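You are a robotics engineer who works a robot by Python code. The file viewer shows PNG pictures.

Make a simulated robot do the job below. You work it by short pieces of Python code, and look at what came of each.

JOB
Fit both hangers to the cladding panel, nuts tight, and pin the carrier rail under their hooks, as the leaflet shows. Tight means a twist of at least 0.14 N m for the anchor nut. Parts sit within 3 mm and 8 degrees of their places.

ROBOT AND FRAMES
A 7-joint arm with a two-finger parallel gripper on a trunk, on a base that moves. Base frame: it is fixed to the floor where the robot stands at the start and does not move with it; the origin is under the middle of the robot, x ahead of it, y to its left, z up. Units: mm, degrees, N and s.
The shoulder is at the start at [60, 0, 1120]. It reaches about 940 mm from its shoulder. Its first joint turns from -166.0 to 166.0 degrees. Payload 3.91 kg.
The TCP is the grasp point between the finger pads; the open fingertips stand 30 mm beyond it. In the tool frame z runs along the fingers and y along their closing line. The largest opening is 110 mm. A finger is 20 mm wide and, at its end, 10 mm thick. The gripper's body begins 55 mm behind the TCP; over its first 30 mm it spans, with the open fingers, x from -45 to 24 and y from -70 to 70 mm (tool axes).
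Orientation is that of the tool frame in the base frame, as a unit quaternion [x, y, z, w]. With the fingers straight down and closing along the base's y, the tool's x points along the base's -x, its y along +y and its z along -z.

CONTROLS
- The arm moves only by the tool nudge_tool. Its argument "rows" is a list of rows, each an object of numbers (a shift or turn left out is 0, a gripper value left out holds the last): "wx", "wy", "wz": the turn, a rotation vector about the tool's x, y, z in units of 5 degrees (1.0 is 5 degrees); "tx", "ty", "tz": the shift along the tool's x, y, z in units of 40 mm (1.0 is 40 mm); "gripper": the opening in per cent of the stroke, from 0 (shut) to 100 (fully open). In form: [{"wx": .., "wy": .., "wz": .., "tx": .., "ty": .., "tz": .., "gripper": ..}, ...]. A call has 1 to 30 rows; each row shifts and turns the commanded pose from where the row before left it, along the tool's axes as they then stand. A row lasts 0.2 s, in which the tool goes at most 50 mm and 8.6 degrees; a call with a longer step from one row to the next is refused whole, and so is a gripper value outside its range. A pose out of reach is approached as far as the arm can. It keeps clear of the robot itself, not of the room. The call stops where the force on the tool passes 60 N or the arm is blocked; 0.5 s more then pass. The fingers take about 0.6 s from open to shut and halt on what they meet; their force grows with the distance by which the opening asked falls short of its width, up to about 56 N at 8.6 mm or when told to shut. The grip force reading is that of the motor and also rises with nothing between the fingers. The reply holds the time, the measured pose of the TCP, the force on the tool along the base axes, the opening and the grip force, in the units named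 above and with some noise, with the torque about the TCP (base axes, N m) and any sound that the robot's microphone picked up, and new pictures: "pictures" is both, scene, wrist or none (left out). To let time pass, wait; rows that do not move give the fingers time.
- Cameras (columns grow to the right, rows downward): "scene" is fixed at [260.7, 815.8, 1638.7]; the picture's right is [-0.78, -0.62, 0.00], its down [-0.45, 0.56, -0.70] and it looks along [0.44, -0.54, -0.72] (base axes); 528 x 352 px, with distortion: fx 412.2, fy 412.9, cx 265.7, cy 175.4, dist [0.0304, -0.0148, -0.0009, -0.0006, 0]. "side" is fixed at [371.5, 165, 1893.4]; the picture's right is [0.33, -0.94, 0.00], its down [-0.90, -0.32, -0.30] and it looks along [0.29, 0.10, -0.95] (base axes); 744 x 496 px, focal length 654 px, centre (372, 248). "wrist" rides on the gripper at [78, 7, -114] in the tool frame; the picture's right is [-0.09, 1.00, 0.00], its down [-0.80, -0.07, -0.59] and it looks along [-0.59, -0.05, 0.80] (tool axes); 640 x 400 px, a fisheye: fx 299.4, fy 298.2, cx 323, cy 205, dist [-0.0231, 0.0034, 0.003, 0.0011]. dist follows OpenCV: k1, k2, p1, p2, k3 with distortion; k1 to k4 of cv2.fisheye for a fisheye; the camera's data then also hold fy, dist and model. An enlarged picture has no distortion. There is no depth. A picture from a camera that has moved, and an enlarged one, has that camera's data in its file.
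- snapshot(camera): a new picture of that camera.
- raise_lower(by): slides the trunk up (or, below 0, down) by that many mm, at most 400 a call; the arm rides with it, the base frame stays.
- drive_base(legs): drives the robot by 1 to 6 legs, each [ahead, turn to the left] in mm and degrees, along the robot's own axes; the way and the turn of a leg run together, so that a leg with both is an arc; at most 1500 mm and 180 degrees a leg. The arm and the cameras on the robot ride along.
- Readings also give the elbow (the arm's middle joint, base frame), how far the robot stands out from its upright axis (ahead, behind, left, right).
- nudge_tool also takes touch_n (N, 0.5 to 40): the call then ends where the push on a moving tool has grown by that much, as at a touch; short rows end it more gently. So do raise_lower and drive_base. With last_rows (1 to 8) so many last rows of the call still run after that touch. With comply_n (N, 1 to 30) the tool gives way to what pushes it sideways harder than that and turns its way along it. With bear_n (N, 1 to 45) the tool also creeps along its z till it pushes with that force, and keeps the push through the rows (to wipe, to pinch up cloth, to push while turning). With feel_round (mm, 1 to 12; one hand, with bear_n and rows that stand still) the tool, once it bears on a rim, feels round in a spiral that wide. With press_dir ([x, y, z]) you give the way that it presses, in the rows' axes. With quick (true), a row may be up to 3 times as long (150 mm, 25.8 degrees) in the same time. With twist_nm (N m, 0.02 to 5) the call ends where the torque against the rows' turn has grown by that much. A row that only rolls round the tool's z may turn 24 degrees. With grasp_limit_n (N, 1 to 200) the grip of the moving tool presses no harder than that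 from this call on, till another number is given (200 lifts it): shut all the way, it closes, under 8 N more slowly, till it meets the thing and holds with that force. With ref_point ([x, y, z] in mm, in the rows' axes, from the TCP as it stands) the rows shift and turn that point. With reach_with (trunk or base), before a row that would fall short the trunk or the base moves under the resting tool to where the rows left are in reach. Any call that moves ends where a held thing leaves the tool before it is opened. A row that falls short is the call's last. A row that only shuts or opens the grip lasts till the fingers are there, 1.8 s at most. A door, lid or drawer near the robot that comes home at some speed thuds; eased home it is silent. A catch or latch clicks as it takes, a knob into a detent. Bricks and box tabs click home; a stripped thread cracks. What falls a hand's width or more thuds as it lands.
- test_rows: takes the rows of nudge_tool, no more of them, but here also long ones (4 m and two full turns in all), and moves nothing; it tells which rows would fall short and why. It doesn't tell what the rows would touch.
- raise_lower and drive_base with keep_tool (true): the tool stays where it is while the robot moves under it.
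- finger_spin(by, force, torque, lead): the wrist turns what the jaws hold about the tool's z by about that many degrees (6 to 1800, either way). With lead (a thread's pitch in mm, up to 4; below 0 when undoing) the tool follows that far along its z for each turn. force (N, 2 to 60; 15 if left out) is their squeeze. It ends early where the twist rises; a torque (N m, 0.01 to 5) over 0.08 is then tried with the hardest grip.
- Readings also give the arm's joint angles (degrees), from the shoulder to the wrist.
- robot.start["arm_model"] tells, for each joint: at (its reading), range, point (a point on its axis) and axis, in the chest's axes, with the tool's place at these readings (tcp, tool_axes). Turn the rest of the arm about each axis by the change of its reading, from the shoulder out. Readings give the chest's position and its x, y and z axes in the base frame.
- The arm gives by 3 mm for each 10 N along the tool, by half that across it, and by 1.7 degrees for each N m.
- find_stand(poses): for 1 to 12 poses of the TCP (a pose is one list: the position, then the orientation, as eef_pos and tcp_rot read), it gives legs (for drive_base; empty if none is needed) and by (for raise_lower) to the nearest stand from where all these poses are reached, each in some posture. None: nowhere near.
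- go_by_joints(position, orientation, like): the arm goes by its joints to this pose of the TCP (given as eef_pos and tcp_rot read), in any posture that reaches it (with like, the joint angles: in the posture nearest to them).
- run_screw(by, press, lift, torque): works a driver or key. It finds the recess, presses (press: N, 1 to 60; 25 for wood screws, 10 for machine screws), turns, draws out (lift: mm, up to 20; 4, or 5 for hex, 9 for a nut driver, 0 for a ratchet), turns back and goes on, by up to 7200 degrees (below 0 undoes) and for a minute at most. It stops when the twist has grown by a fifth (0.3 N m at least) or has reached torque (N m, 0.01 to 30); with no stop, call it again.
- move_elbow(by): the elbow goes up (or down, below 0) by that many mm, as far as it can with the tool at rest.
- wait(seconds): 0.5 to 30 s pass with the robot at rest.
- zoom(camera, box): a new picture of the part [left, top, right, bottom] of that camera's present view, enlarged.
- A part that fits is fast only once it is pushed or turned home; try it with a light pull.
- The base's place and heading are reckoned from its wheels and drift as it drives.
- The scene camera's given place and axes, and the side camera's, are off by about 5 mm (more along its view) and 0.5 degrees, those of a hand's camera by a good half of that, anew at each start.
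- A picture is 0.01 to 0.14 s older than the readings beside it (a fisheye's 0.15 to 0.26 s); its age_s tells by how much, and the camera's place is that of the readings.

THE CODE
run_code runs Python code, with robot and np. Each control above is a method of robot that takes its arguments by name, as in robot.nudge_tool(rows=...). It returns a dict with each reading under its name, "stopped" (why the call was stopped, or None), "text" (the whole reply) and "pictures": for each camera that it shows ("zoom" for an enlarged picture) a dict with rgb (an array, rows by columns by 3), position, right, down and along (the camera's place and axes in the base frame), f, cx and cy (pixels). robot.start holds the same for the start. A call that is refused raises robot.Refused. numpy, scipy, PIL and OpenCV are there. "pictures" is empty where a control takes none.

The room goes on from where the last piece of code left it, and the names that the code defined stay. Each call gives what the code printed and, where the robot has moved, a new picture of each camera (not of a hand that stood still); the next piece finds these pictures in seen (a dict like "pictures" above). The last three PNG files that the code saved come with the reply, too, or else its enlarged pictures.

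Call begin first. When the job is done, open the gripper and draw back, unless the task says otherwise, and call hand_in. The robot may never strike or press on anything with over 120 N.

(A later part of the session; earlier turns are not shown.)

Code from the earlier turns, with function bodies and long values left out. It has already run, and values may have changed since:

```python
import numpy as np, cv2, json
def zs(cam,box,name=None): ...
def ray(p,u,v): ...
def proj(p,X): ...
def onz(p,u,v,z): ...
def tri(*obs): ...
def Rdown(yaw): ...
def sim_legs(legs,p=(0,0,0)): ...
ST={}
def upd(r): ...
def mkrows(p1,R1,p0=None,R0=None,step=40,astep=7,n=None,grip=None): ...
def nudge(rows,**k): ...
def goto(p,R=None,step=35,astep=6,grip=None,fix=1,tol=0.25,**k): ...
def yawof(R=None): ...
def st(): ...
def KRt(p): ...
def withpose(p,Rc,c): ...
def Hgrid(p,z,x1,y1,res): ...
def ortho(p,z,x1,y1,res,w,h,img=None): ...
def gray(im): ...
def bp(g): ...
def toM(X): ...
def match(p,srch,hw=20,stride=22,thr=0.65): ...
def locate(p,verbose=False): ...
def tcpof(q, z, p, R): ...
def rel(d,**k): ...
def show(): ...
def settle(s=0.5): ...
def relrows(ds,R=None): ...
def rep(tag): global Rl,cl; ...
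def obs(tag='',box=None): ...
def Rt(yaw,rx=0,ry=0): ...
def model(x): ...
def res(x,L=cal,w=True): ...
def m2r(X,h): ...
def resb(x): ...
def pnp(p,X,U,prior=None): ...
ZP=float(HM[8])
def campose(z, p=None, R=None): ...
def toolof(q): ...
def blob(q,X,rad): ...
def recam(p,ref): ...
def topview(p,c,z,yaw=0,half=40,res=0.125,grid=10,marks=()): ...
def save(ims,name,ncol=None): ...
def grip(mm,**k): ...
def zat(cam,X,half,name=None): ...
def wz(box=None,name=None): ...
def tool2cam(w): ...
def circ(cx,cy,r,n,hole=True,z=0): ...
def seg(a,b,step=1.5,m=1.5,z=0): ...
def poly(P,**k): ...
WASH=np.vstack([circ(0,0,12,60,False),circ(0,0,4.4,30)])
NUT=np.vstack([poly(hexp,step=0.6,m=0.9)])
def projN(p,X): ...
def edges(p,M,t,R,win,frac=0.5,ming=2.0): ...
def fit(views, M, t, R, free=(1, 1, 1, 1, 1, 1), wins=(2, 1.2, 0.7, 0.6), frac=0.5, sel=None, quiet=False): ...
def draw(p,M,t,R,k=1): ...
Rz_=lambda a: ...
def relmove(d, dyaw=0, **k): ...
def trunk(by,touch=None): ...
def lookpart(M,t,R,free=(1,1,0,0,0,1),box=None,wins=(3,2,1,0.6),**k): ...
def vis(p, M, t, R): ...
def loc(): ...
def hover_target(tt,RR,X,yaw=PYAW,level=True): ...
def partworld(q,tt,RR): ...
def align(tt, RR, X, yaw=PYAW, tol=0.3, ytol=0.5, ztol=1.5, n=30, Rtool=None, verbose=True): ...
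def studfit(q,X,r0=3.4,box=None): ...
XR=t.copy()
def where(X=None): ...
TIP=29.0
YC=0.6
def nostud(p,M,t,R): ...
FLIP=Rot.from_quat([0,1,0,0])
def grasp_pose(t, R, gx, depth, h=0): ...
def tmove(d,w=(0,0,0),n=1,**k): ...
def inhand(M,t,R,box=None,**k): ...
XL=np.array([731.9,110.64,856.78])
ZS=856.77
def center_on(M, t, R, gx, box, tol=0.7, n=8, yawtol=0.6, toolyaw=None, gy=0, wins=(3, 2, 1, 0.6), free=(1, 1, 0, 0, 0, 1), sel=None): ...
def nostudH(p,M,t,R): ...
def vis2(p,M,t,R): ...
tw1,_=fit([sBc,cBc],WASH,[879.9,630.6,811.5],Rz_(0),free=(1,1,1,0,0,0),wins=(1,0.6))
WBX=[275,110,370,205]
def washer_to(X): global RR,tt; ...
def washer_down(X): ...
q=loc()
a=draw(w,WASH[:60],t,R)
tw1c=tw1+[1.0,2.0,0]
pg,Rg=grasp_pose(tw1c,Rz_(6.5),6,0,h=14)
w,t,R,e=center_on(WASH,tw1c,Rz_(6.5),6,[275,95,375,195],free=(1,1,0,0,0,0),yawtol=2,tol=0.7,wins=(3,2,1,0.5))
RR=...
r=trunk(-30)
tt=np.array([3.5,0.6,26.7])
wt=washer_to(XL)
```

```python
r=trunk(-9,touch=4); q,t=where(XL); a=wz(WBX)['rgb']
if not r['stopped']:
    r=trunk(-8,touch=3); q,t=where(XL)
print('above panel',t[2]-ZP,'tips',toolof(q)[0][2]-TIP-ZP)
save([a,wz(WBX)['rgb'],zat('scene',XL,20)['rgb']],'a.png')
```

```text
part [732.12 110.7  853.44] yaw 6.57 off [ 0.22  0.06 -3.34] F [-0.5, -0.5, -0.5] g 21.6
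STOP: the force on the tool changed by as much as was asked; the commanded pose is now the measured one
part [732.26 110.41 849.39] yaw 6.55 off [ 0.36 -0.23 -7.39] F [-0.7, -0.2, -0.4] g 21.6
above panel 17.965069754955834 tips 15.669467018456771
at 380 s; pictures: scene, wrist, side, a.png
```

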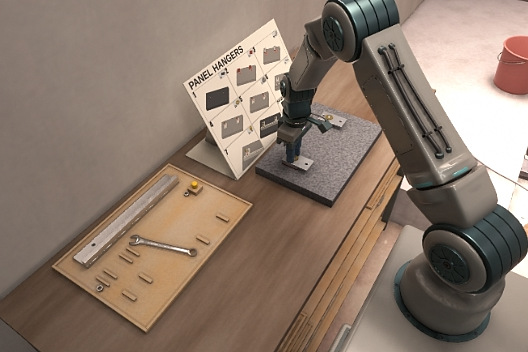

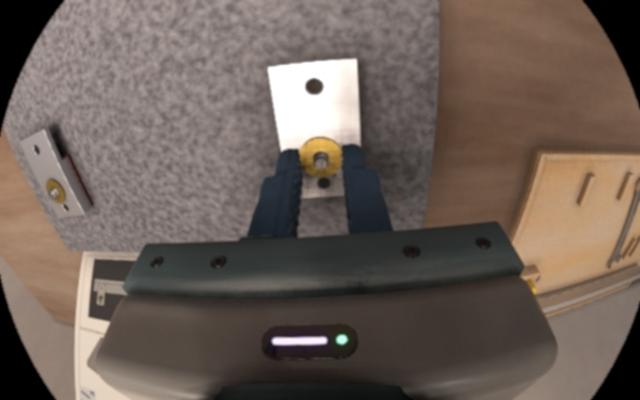

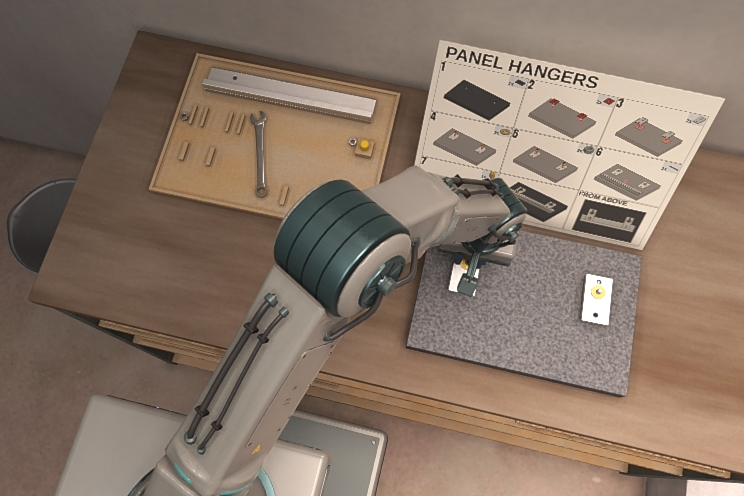

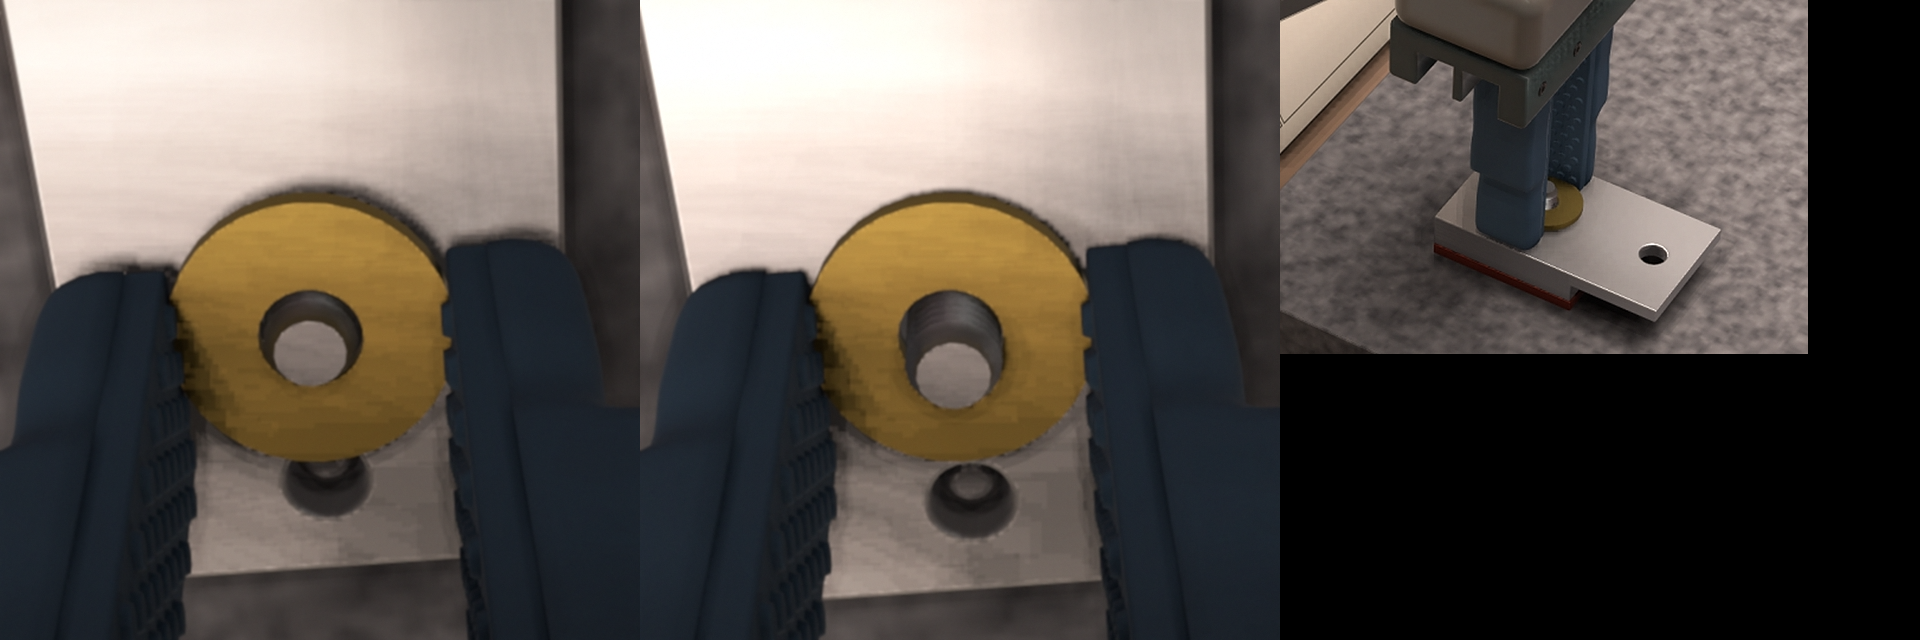

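```python
r=grip(30); r=trunk(20); q=loc(); w=recam(wz(WBX),q)
t,R=fit([w],WASH[:60],[XL[0],XL[1],ZP+16.8],Rz_(0),free=(1,1,1,0,0,0),wins=(2,1,0.5)); print(t-XL,t[2]-ZP,ST['r']['trunk travel left (down, up)'])
save([draw(w,WASH[:60],t,R)],'b.png')
sNA=zat('side',[890,360,820],41); cNA=zat('scene',[890,360,820],29)
sNB=zat('side',[838,683,820],41); cNB=zat('scene',[838,683,820],29)
tnA,RnA=fit([sNA,cNA],NUT,[893.2,373,816.5],Rz_(0),free=(1,1,1,0,0,1),wins=(1.2,0.8,0.5))
tnB,RnB=fit([sNB,cNB],NUT,[838.1,683.6,816.5],Rz_(0),free=(1,1,1,0,0,1),wins=(1.2,0.8,0.5))
save([topview(sNA,tnA,tnA[2],6.5,half=35,res=0.125,grid=5),topview(cNA,tnA,tnA[2],6.5,half=35,res=0.125,grid=5),topview(sNB,tnB,tnB[2],6.5,half=35,res=0.125,grid=5),topview(cNB,tnB,tnB[2],6.5,half=35,res=0.125,grid=5)],'a.png',2)
```

```text
fit n 60 med 0.018 t [732.07 110.65 848.49] yaw,pitch,roll [0. 0. 0.]
[ 0.17  0.01 -8.29] 17.06503248897809 [-581.0, 29.0]
fit n 120 med 0.269 t [893.88 372.93 815.67] yaw,pitch,roll [-4.94  0.    0.  ]
fit n 120 med 0.225 t [838.61 684.01 815.61] yaw,pitch,roll [-4.86  0.    0.  ]
at 382 s; pictures: scene, wrist, side, b.png, a.png
```

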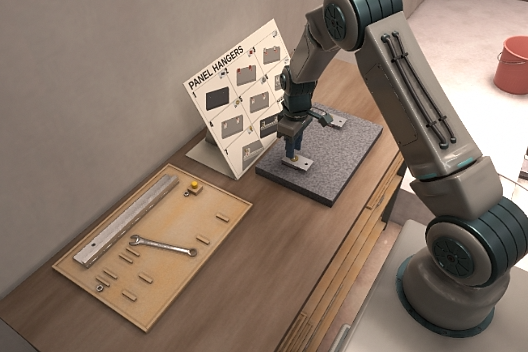

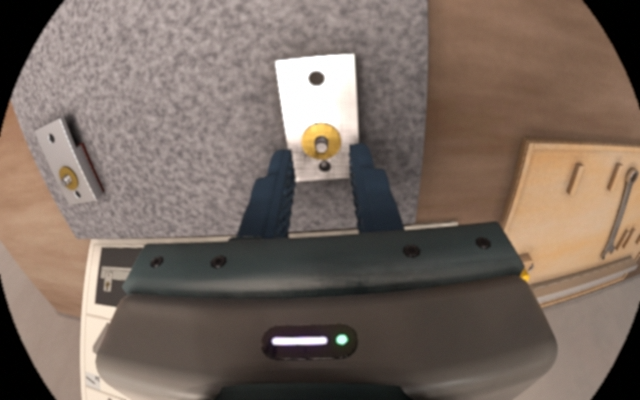

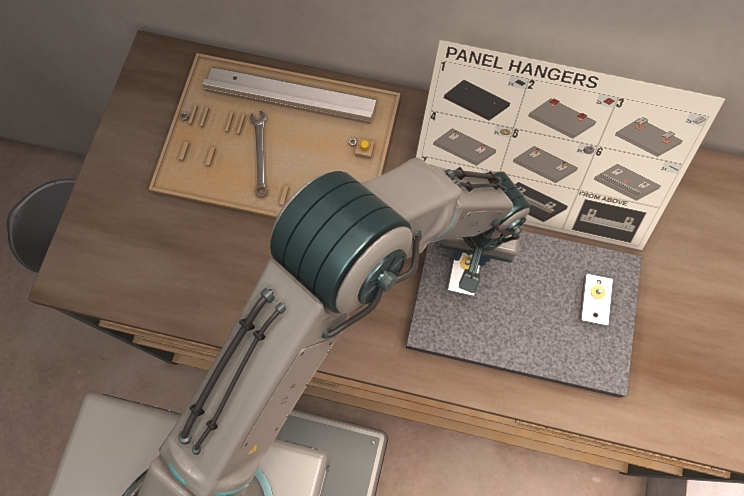

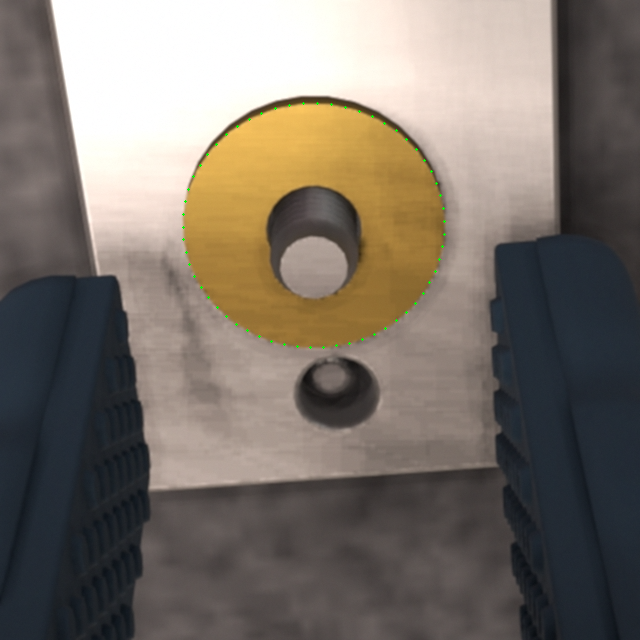

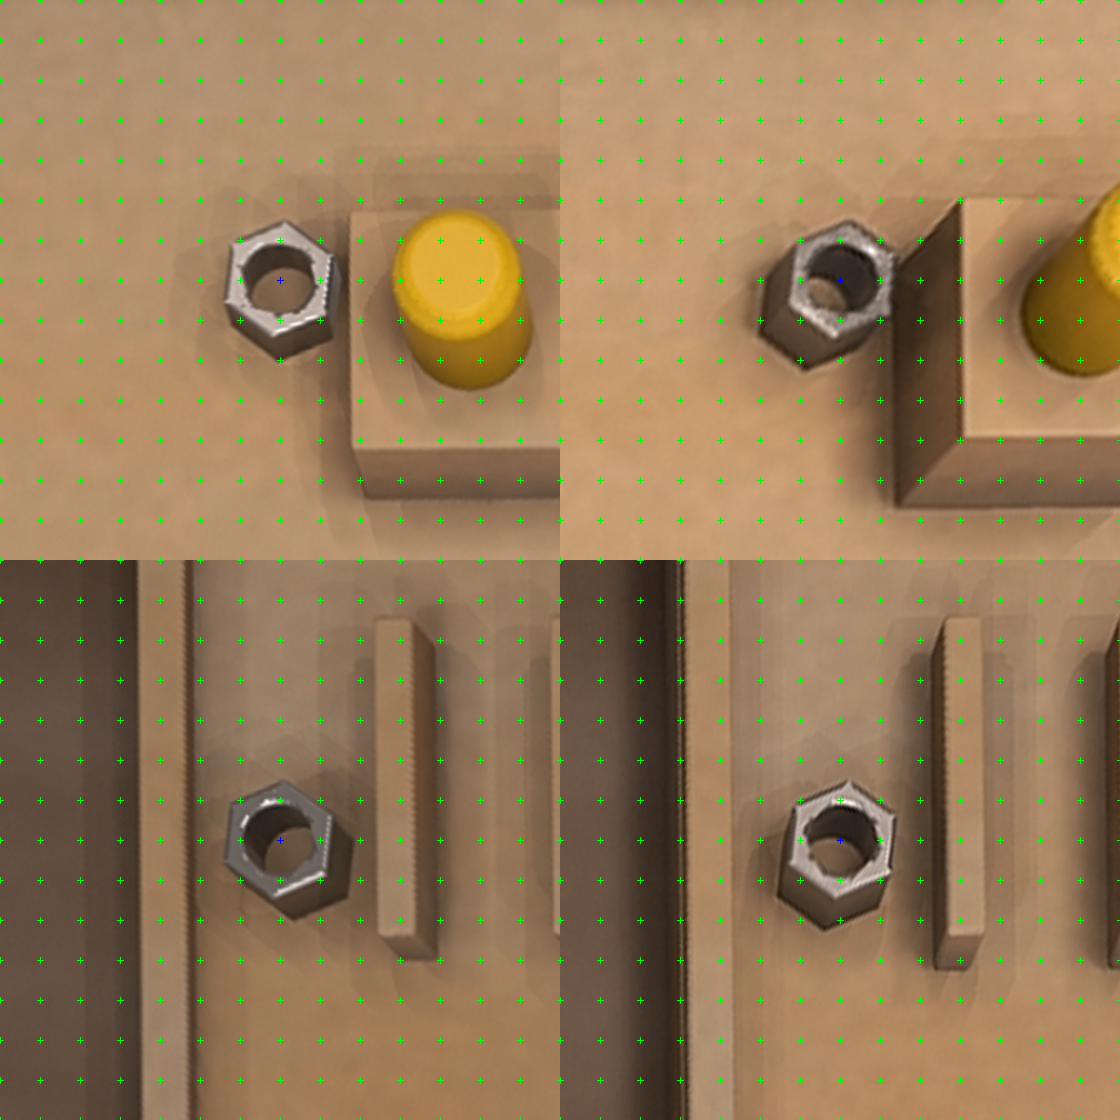

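```python
NUT=np.vstack([poly([(7.45*np.cos(a),7.45*np.sin(a)) for a in np.radians(np.arange(0,360,60))],step=0.5,m=0.9),circ(0,0,4.6,36)])
NBX=[285,120,360,195]
r=goto([733,111,940],fix=0)
r=goto([750,400,940],Rdown(-30),fix=0,grip=23)
r=goto([893,378,930],Rdown(-83.5),fix=0)
tnAc=np.array([894.3,374.2,816.8])
ty=np.array([-0.1132,0.9936,0]); tx=np.array([0.9936,0.1132,0])
Rg=Rdown(-83.5); pg=tnAc+3*ty+[0,0,16]-Rg.apply([0,YC,TIP])
r=goto(pg,Rg,fix=0); settle(); st()
w=wz([280,95,370,185]); t,R=fit([w],NUT,tnAc,Rz_(-2),free=(1,1,0,0,0,1),wins=(2,1.2,0.8,0.5))
save([draw(w,NUT,t,R),zat('scene',tnA+[0,0,15],25)['rgb']],'a.png')
```

```text
p [894.  376.8 856.9] yaw -83.35 z [  0.17  -0.15 -57.3 ] F [0.5, -0.3, -0.1] T [0.01, 0.02, 0.01] g 22.7 0.1 J [-15.5, 69.0, -33.3, 67.7, 39.2, 54.0, 65.8] 
fit n 108 med 0.224 t [894.67 373.69 816.8 ] yaw,pitch,roll [-3.1  0.   0. ]
at 389 s; pictures: scene, wrist, side, a.png
```

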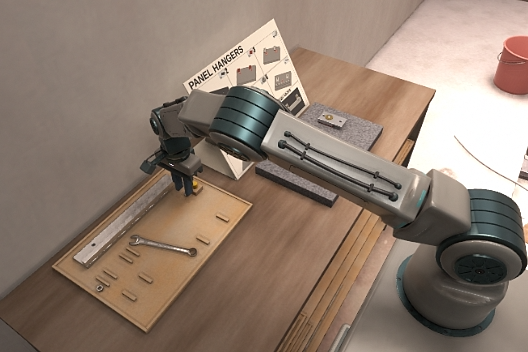

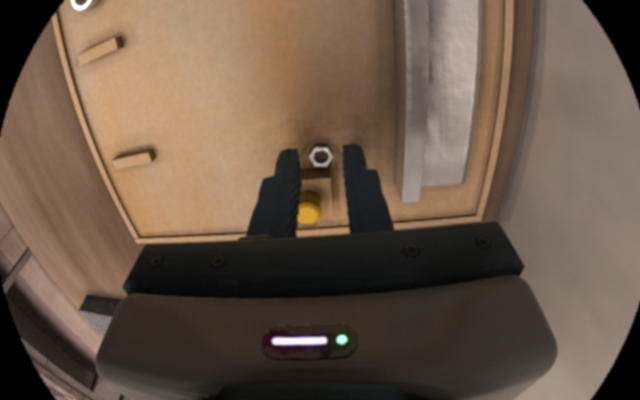

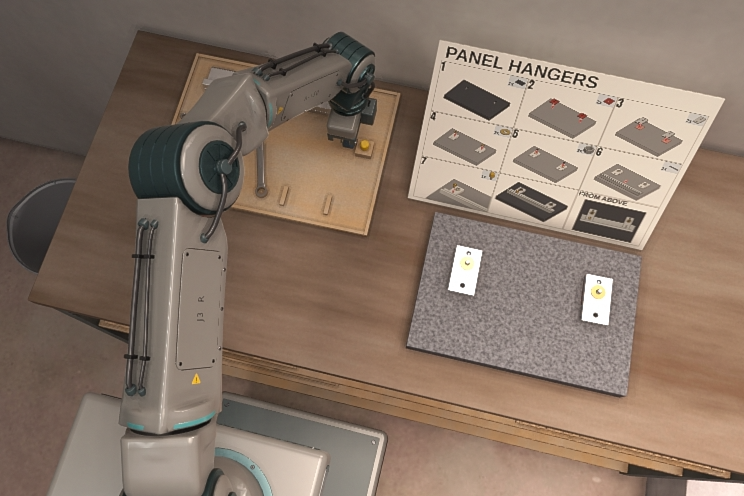

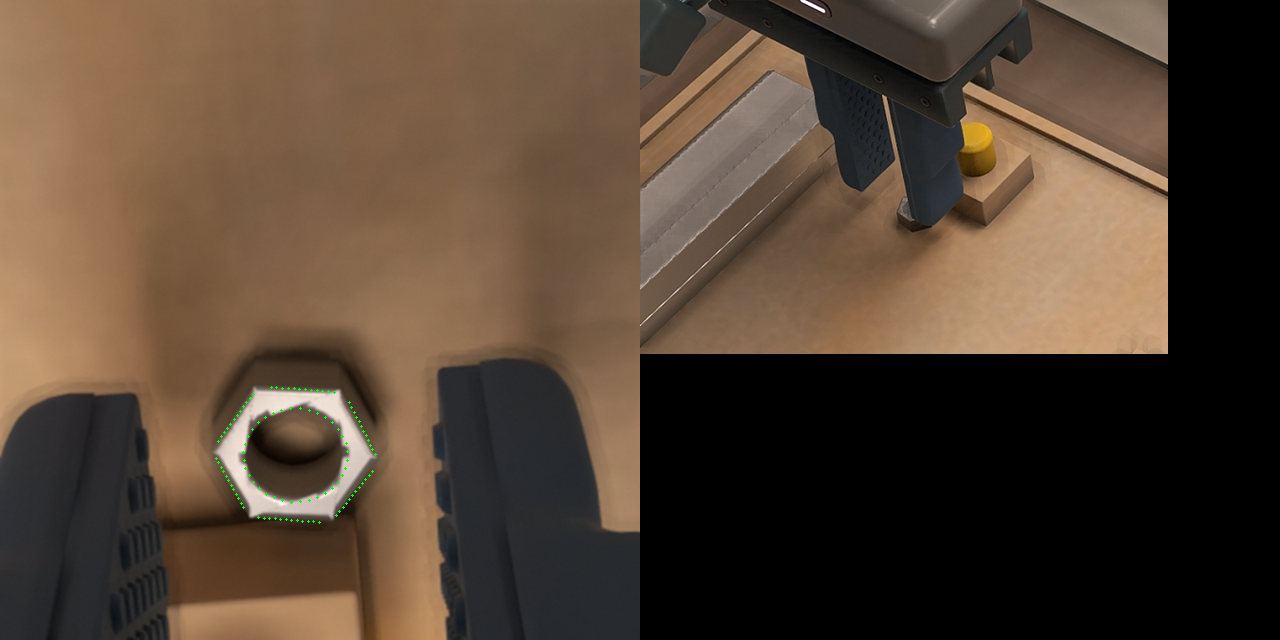

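```python
NUT=poly([(7.05*np.cos(a),7.05*np.sin(a)) for a in np.radians(np.arange(0,360,60))],step=0.4,m=0.8)
def center_xy(M,t,R,want,box,tol=0.6,n=12,free=(1,1,0,0,0,1),wins=(2,1.2,0.8,0.5)):
    # bring the part's origin to tool x,y = want
    hist=[];cum=np.zeros(3)
    for i in range(n):
        w,t,R,p,Rt_=lookpart(M,t,R,box=box,wins=wins,free=free,quiet=True)
        tip=p+Rt_.apply([want[0],want[1],TIP]); e=t-tip
        print(i,'part',t,'%.2f'%R.as_euler('ZYX',degrees=True)[0],'e',e)
        if np.hypot(*e[:2])<tol: break
        hist.append(e*[1,1,0]+cum); d=np.mean(hist[-6:],axis=0)-cum; cum=cum+d
        nudge(relrows([d+[0,0,3],[0,0,-3]]))
    return w,t,R,e
NB2=[280,95,370,185]
w,t,R,e=center_xy(NUT,t,R,(-3.2,YC),NB2)
r=trunk(-26,touch=3); st()
Rn=toolof(w)[1].inv()*R
wt,tt,RR=inhand(NUT,[-3.2,YC,TIP-6.6],Rn,box=NBX,free=(1,1,0,0,0,1),wins=(2,1.2,0.8,0.5))
save([draw(wt,NUT,tt,RR),zat('scene',tnA+[0,0,15],25)['rgb']],'a.png')
```

```text
0 part [894.54 374.06 816.8 ] 59.60 e [ -0.47   0.2  -11.78]
STOP: the force on the tool changed by as much as was asked; the commanded pose is now the measured one
p [895.2 377.9 839.1] yaw -83.35 z [  0.17  -0.15 -57.3 ] F [0.1, 0.3, 0.1] T [0.06, 0.04, 0.01] g 22.7 0.0 J [-15.5, 68.7, -33.3, 67.6, 38.9, 54.3, 65.9] 
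fit n 84 med 0.081 t [-3.6 -0.  22.4] yaw,pitch,roll [  93.47    0.1  -179.84]
at 392 s; pictures: scene, wrist, side, a.png
```

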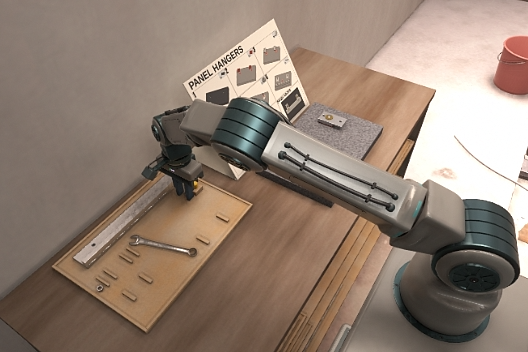

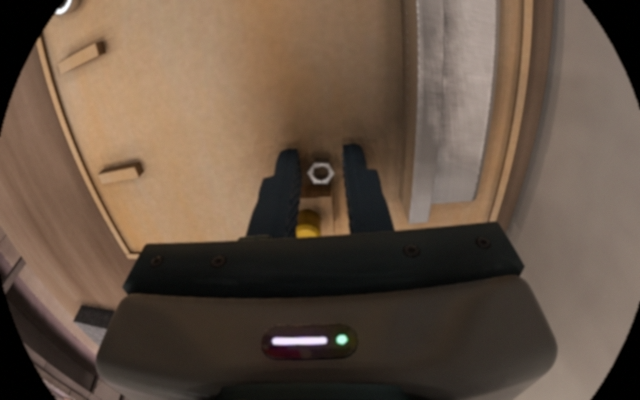

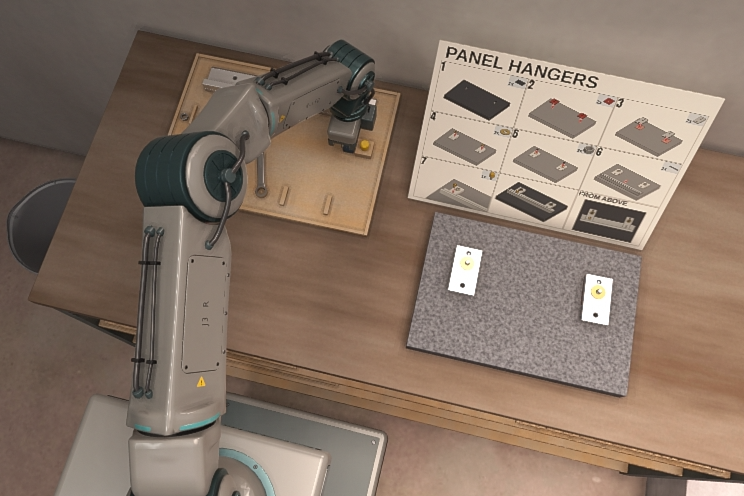

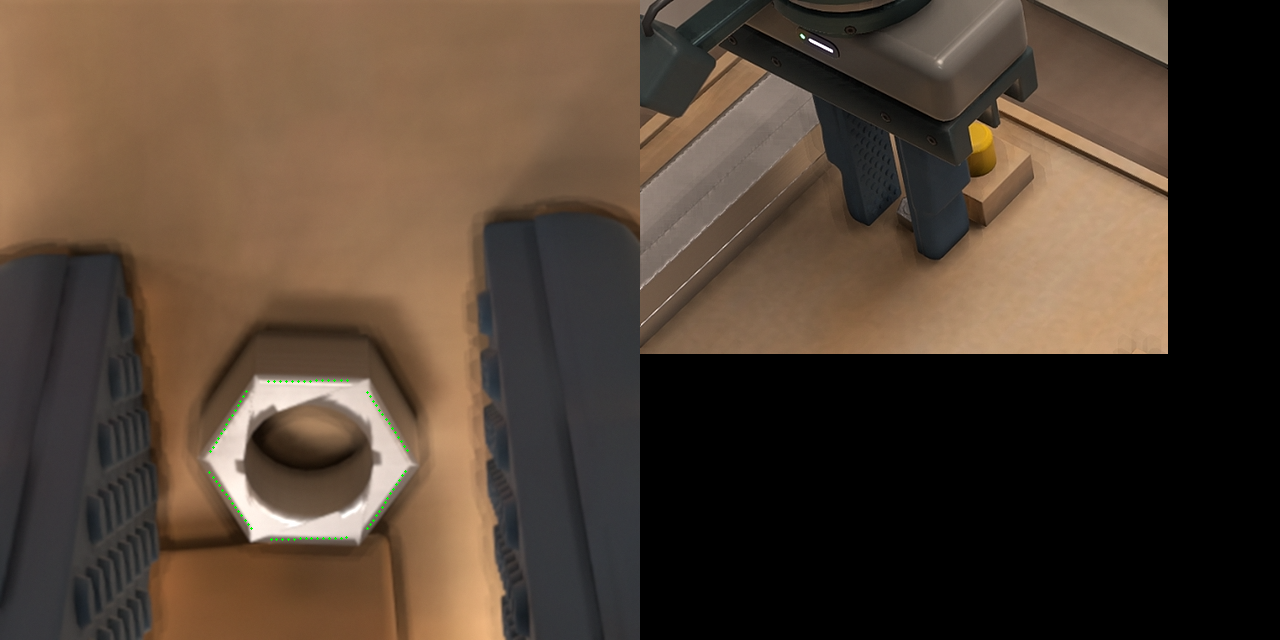

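```python
r=grip(0,grasp_limit_n=15); settle(); st()
r=trunk(8); r=relmove([-1,8,0]);r=relmove([-4,35,0])
def nutfit(view,t,R0,free=(1,1,0,0,0,1),axis_tool=True):
    best=None
    for a in (0,15,30,45):
        t1,R1=fit([view],NUT,t,Rz_(a)*R0,free=free,wins=(2,1.2,0.8,0.5),quiet=True)
        e=edges(view,NUT,t1,R1,0.5)
        res=np.abs(np.sum((projN(view,R1.apply(NUT[e[:,0].astype(int),:3])+t1)-e[:,1:3])*e[:,3:5],1)/e[:,5])
        sc=(res<0.2).sum()
        if best is None or sc>best[0]: best=(sc,t1,R1)
    print('nut',best[0],best[1],'yaw mod 60: %.1f'%(best[2].as_euler('ZYX',degrees=True)[0]%60)); return best[1],best[2]
settle(); wt=tool2cam(zs('wrist',NBX)); tt,RR=nutfit(wt,tt,FLIP); st()
save([draw(wt,NUT,tt,RR),zat('scene',ST['p']-[0,0,25],25)['rgb']],'a.png')
```

```text
p [895.2 378.1 839.1] yaw -83.35 z [  0.17  -0.15 -57.3 ] F [-0.5, 0.2, 0.4] T [0.01, -0.01, 0.01] g 14.1 15.0 J [-15.6, 68.7, -33.3, 67.7, 38.9, 54.3, 66.0] 
nut 72 [-3.76  0.77 22.4 ] yaw mod 60: 38.7
p [891.6 420.2 847.3] yaw -83.35 z [  0.17  -0.15 -57.3 ] F [0.7, -0.9, -0.3] T [-0.02, 0.0, -0.02] g 14.1 14.5 J [-19.2, 68.9, -33.1, 67.1, 38.6, 54.4, 70.1]
at 396 s; pictures: scene, wrist, side, a.png
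```

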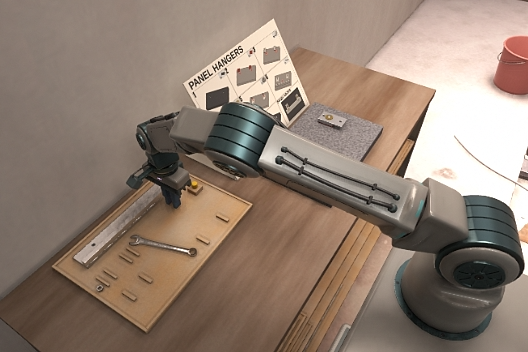

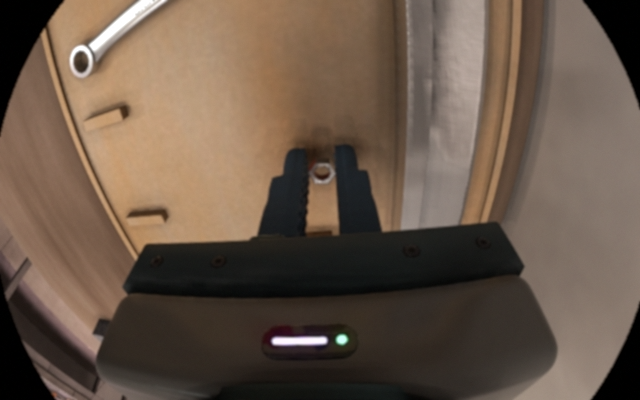

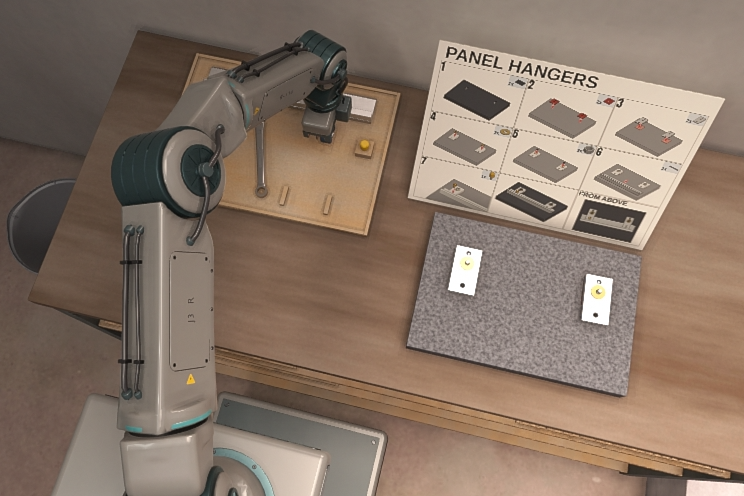

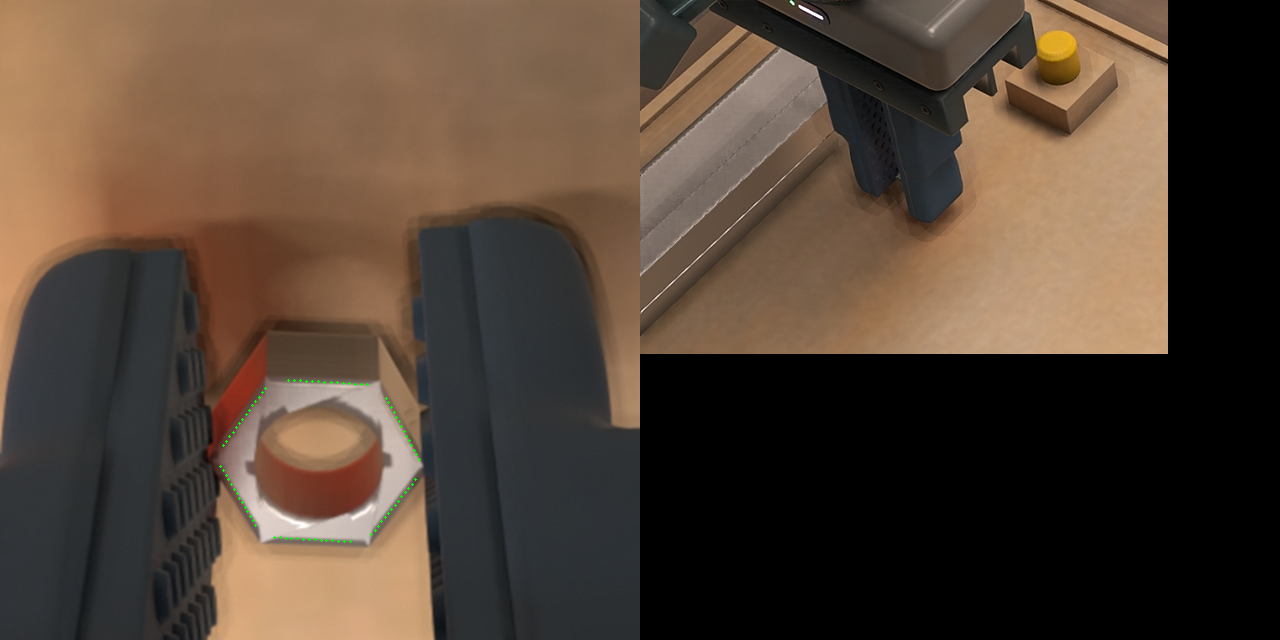

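```python
def setdown_nut(xy):
    r=goto([xy[0],xy[1],852],fix=0,step=20)
    r=trunk(-18,touch=3); st()
    r=grip(24); r=trunk(14)
def regrip_nut(t,R,yaw):
    Rg=Rdown(yaw); pg=np.r_[t[:2],816.8+7]-Rg.apply([0,YC,TIP])
    r=goto(pg,Rg,fix=0); settle()
    w=wz(NB2); t,R=nutfit(w,t,R)
    ey=(R.as_euler('ZYX',degrees=True)[0]-yawof(toolof(w)[1])+30)%60-30; print('ey',ey)
    if abs(ey)>2: goto(ST['p'],Rdown(yawof()+ey),fix=0)
    w,t,R,e=center_xy(NUT,t,R,(0,YC),NB2,tol=0.45,n=20)
    r=trunk(-20,touch=3); st()
    wt,tt,RR=inhand(NUT,[0,YC,22.4],toolof(w)[1].inv()*R,box=NBX,free=(1,1,0,0,0,1),wins=(2,1.2,0.8,0.5))
    return wt,tt,RR
setdown_nut([865,435]); settle()
w=wz(NB2); p,Rt_=toolof(w); t,R=nutfit(w,np.r_[(p+Rt_.apply([-3.7,YC,0]))[:2],816.8],Rz_(0))
wt,tt,RR=regrip_nut(t,R,0)
save([draw(w,NUT,t,R),draw(wt,NUT,tt,RR)],'a.png')
```

```text
STOP: the force on the tool changed by as much as was asked; the commanded pose is now the measured one
p [863.5 433.8 839.9] yaw -83.35 z [  0.17  -0.15 -57.3 ] F [-0.4, 0.8, 0.5] T [0.01, -0.06, 0.01] g 14.1 14.9 J [-22.5, 65.5, -33.0, 75.1, 39.6, 50.7, 68.8] 
nut 84 [866.28 430.24 816.8 ] yaw mod 60: 59.0
nut 76 [865.33 431.04 816.8 ] yaw mod 60: 58.8
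ey -1.325254702942189
0 part [865.36 431.04 816.8 ] -55.63 e [-0.54  1.28 -7.59]
1 part [865.25 430.82 816.8 ] -107.17 e [ 1.35 -0.77 -7.68]
2 part [864.95 430.59 816.8 ] -120.34 e [ 0.06  0.02 -6.79]
STOP: the force on the tool changed by as much as was asked; the commanded pose is now the measured one
p [865.7 430.1 839. ] yaw 0.11 z [ -0.     0.23 -57.3 ] F [1.1, 0.5, 1.7] T [0.01, -0.01, 0.0] g 24.0 0.1 J [-12.6, 61.8, -15.8, 75.0, 19.8, 45.9, -3.5] 
fit n 84 med 0.080 t [ 0.43  0.19 22.4 ] yaw,pitch,roll [-119.87    0.05 -179.78]
at 409 s; pictures: scene, wrist, side, a.png
```

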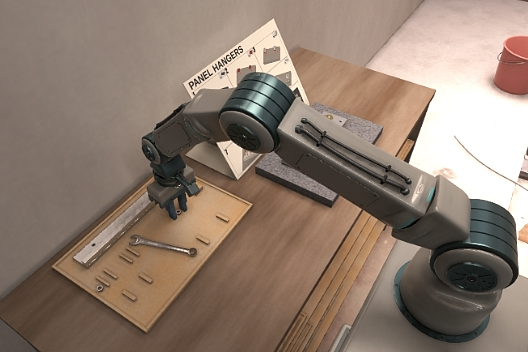

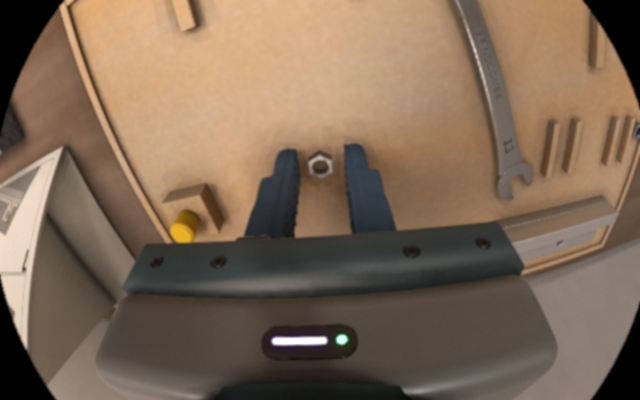

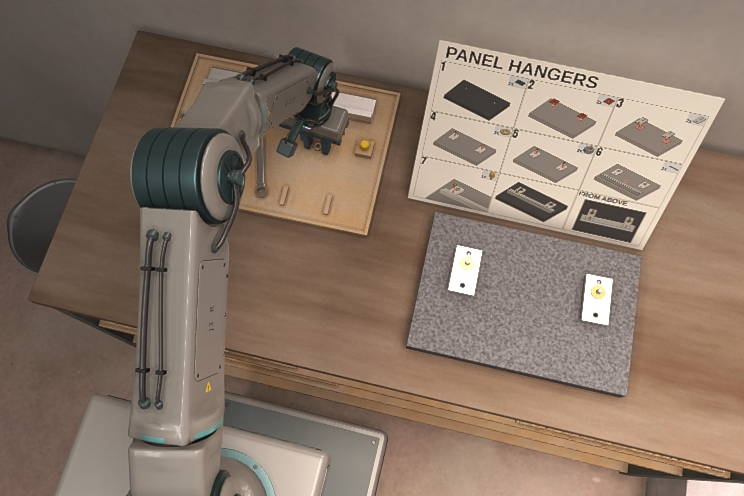

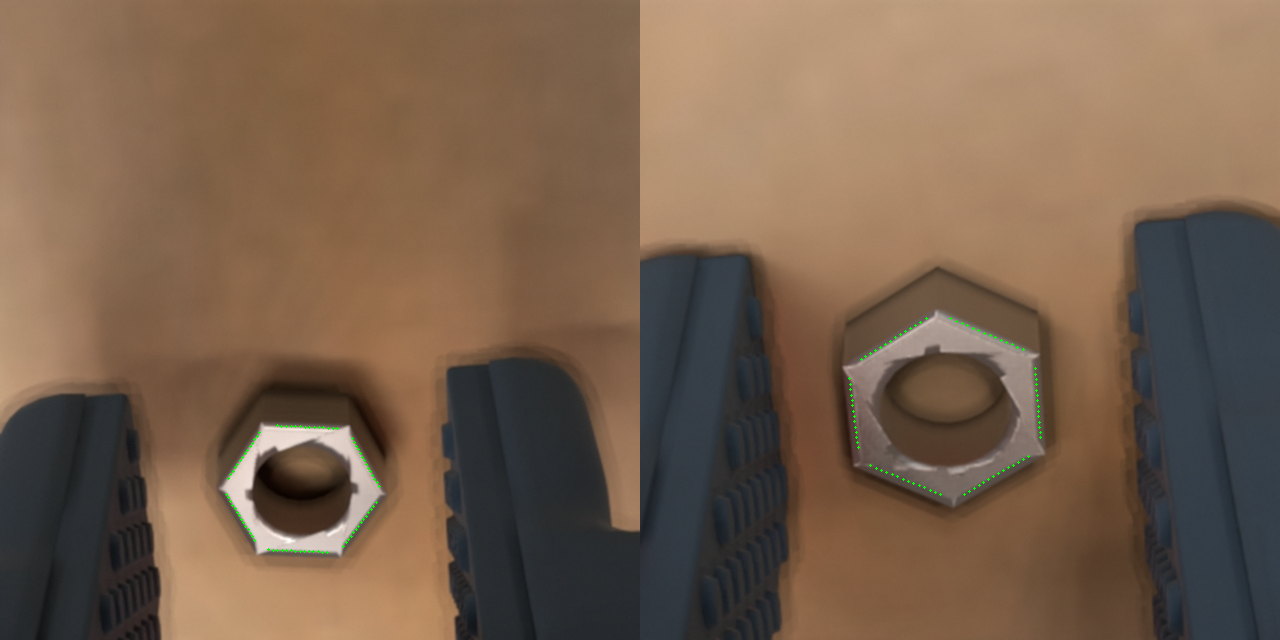

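```python
r=grip(0,grasp_limit_n=20); settle(); st()
r=trunk(14); settle()
wt=tool2cam(zs('wrist',[292,135,352,195])); tt,RR=nutfit(wt,tt,FLIP)
def drawnut(v,t,R,h=6.6):
    im=v['rgb'].copy()
    for z,col in ((0,(0,255,0)),(-h,(255,0,0))):
        for a in np.radians(np.arange(0,360,60)):
            u=proj(v,t+R.apply([7.5*np.cos(a),7.5*np.sin(a),z])); cv2.drawMarker(im,(int(round(u[0])),int(round(u[1]))),col,cv2.MARKER_CROSS,7,1)
    for sy in (-1,1):
        for x in (-10,10):
            u=proj(v,[x,YC+sy*6.5,TIP]); cv2.drawMarker(im,(int(round(u[0])),int(round(u[1]))),(255,255,0),cv2.MARKER_CROSS,7,1)
    return im
save([drawnut(wt,tt,RR)],'a.png')
```

```text
p [865.7 430.  839.1] yaw 0.11 z [ -0.     0.23 -57.3 ] F [-0.4, -0.1, 0.4] T [0.03, 0.01, 0.02] g 12.4 18.0 J [-12.6, 61.8, -15.8, 75.0, 19.8, 45.9, -3.5] 
nut 60 [ 0.32  0.7  22.4 ] yaw mod 60: 1.0
at 413 s; pictures: scene, wrist, side, a.png
```

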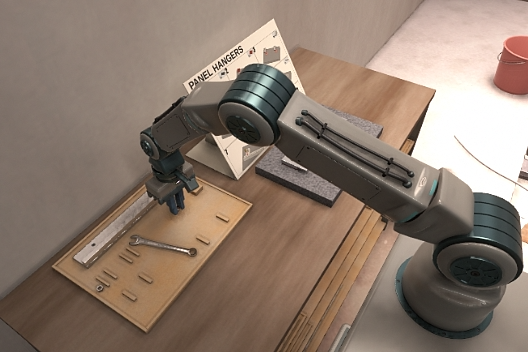

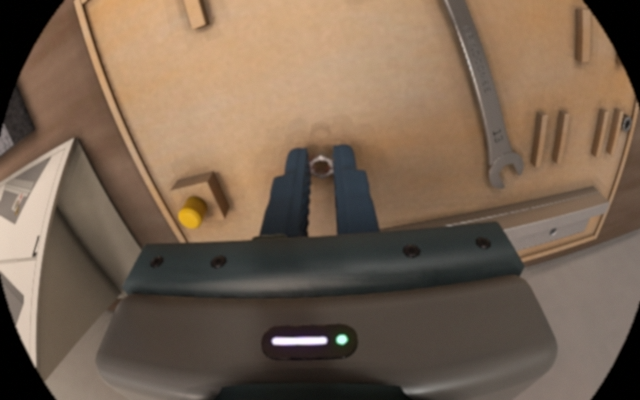

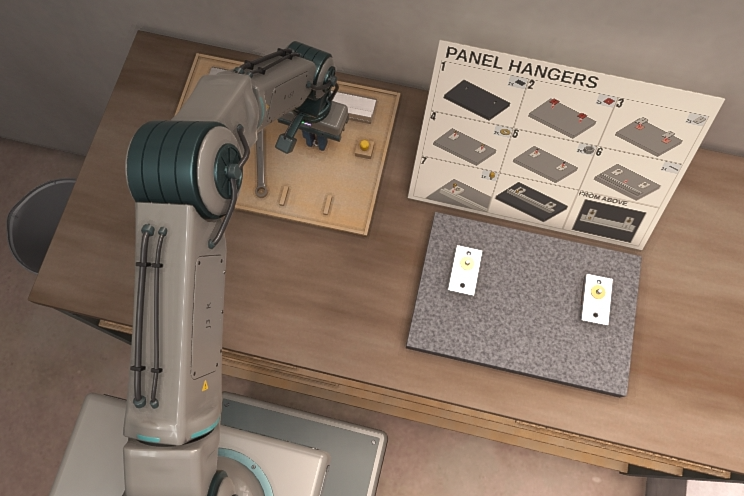

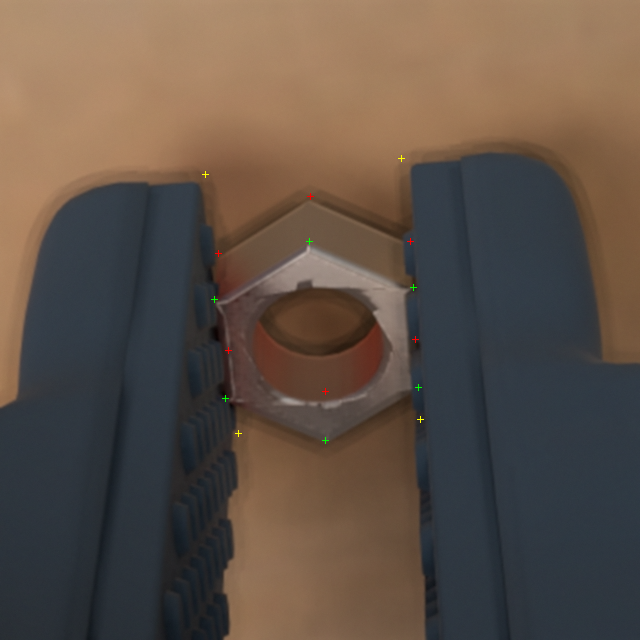

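```python
tt=np.array([0.1,0.62,22.4]); RR=FLIP
r=goto([860,430,930],fix=0,step=20)
r=goto([745,380,935],Rdown(6.5),fix=0,step=25)
p,R=hover_target(tt,RR,[XR[0],XR[1],ZS+6.6+12])
r=goto(p+[0,0,25],R,fix=0,step=25); r=goto(p,R,fix=0,step=15)
settle(); wt=tool2cam(zs('wrist',[292,135,352,195])); a=drawnut(wt,tt,RR)
q=align(tt,RR,[XR[0],XR[1],ZS+6.6+4],yaw=None,tol=0.25,verbose=False,n=40); q,t=where(XR); print(toolof(q)[1].apply([0,0,57.3]))
r=trunk(-10,touch=4); q,t=where(XR); print('nut bottom under stud top',ZS-(t[2]-6.6)); print(ST['r']['text'])
wt=tool2cam(zs('wrist',[292,135,352,195]))
save([a,drawnut(wt,tt,RR),zat('scene',XR,20)['rgb']],'a.png')
```

```text
part [ 756.69 -106.94  867.32] yaw 6.61 off [ 0.12  0.22 10.56] F [-0.2, 0.1, 0.4] g 12.4
[ -0.    -0.08 -57.3 ]
STOP: the force on the tool changed by as much as was asked; the commanded pose is now the measured one
part [ 756.58 -107.21  860.25] yaw 6.60 off [ 0.02 -0.05  3.49] F [-1.0, 0.3, 0.8] g 12.4
nut bottom under stud top 3.122616881878457
time: 435.4
eef_pos: [756.4, -107.7, 882.6]
tcp_rot: [-0.058, 0.998, 0.0, 0.0]
wrist_force: [-1.0, 0.3, 0.8]
mean force: [-0.33, -0.01, 0.27]
wrist_torque: [0.01, -0.01, -0.01]
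grip_width: 12.4
finger_force: 16.7
joint angles: [40.0, 65.2, -14.3, 59.5, 15.5, 56.9, -55.7]
elbow: [545.5, 121.6, 1246.1]
trunk travel left (down, up): [-569.0, 41.0]
robot x, y, heading: [191.5, 325.5, 5.7]
stands out: [575.0, 253.0, 258.0, 546.0]
chest position: [190.7, 327.4, 1122.8]
chest axes: [[0.9952, 0.098, 0.0], [-0.098, 0.9952, 0.0001], [0.0, -0.0001, 1.0]]
at 435 s; pictures: scene, wrist, side, a.png
```

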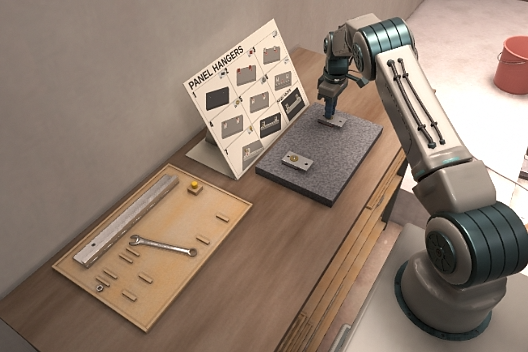

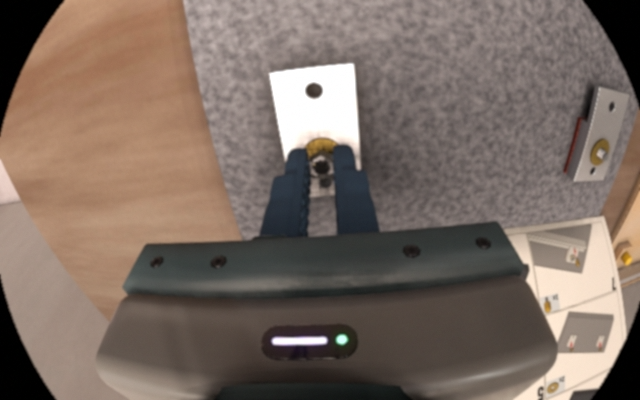

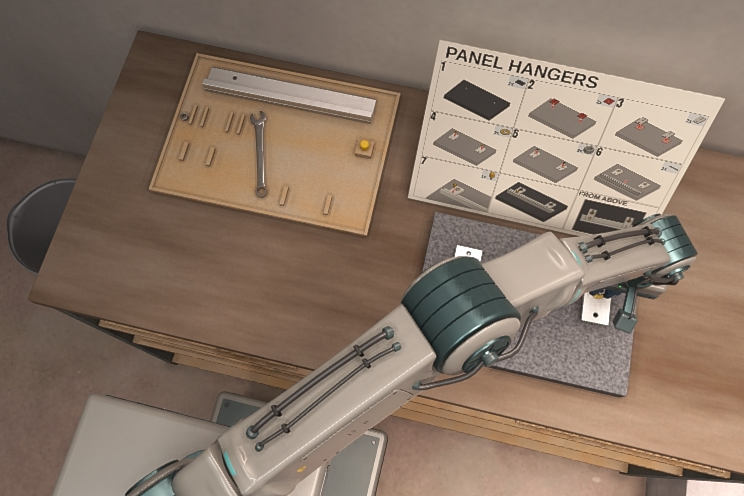

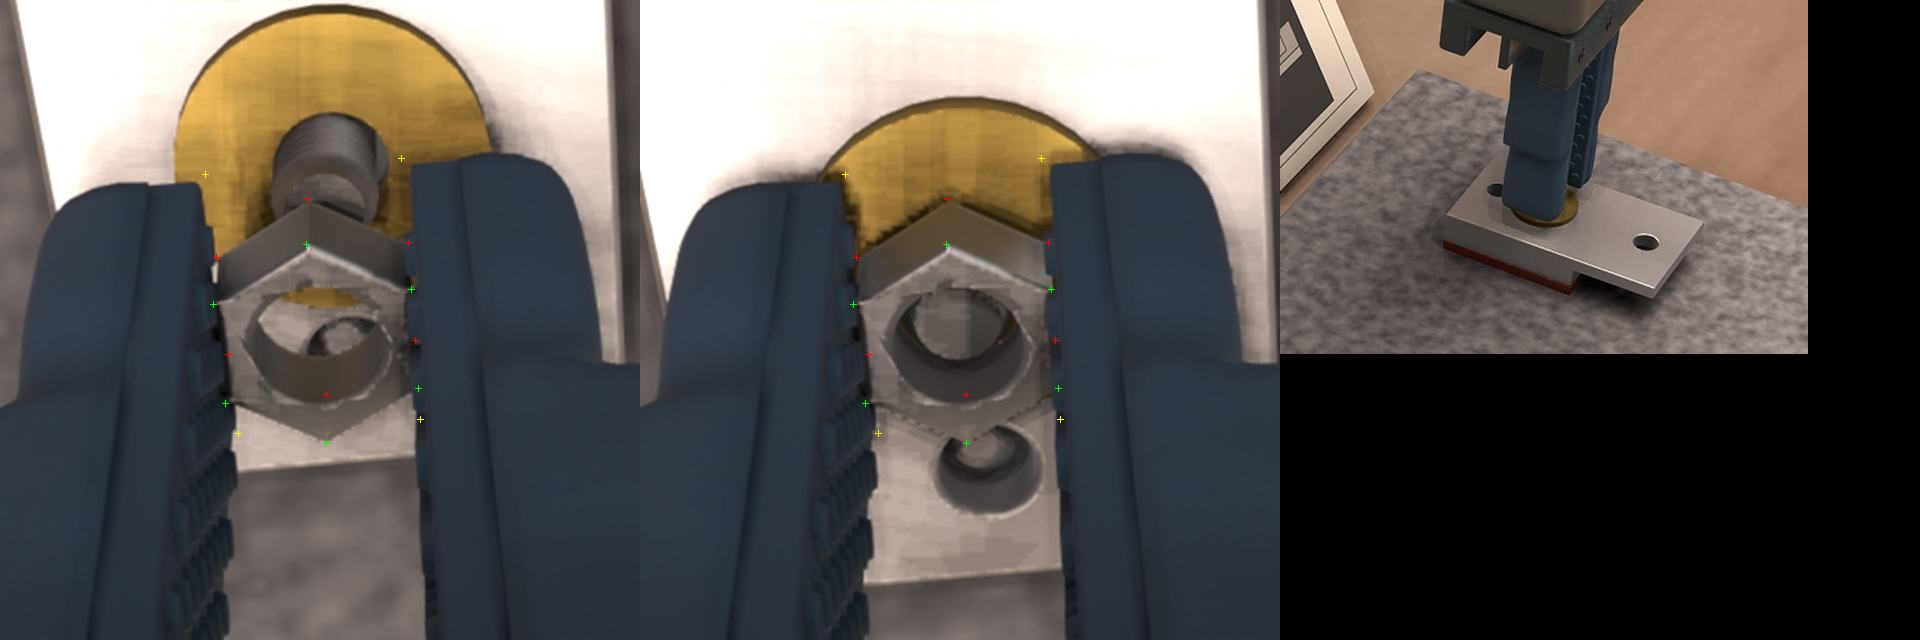

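```python
r=upd(robot.finger_spin(by=360,lead=1.25,force=15)); print(r['text'])
def nutstate(X,z0,name='a.png'):
    q=loc(); p,Rt_=toolof(q); tip=p+Rt_.apply([0,YC,TIP])
    print('tool axis off',(tip-X)[:2],'tips above panel %.2f'%(tip[2]-ZP),'yaw %.1f'%yawof(Rt_),'tilt',Rt_.apply([0,0,57.3])[:2])
    w=recam(zs('wrist',[285,125,360,200]),q)
    t,R=nutfit(w,[X[0],X[1],z0],Rz_(0))
    # height from the line of sight: the nut is on the stud's axis
    c=w['position']; d=t-c; s=((X-c)[:2]@d[:2])/(d[:2]@d[:2]); zt=c[2]+s*d[2]
    print('nut top above panel %.2f'%(zt-ZP),'side err',(c+s*d-X)[:2])
    im=w['rgb'].copy()
    for a in np.radians(np.arange(0,360,60)):
        u=proj(w,t+R.apply([7.5*np.cos(a),7.5*np.sin(a),0])); cv2.drawMarker(im,(int(round(u[0])),int(round(u[1]))),(0,255,0),cv2.MARKER_CROSS,7,1)
    save([im,zat('scene',X,20)['rgb']],name)
    return q,zt,R
q,zt,Rn=nutstate(XR,859)
```

```text
time: 451.8
eef_pos: [756.6, -107.6, 882.0]
tcp_rot: [0.998, 0.057, -0.001, -0.002]
wrist_force: [0.3, -0.2, -0.6]
mean force: [-0.05, 0.13, -0.06]
wrist_torque: [0.0, 0.0, -0.02]
grip_width: 21.5
finger_force: 0.1
joint angles: [30.1, 70.2, -37.3, 59.2, 40.3, 62.3, 112.9]
elbow: [575.2, 159.3, 1224.0]
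trunk travel left (down, up): [-567.0, 43.0]
robot x, y, heading: [191.5, 325.5, 5.7]
stands out: [623.0, 253.0, 258.0, 545.0]
chest position: [192.5, 325.9, 1123.8]
chest axes: [[0.9952, 0.098, 0.0], [-0.098, 0.9952, 0.0001], [0.0001, -0.0001, 1.0]]
fingers rolled: 360.0
strokes: 3
tool axis off [-0.09  0.13] tips above panel 20.95 yaw -173.4 tilt [-0.09  0.28]
nut 60 [ 756.3  -107.72  859.  ] yaw mod 60: 2.1
nut top above panel 28.07 side err [ 0.01 -0.54]
at 452 s; pictures: scene, wrist, side, a.png
```

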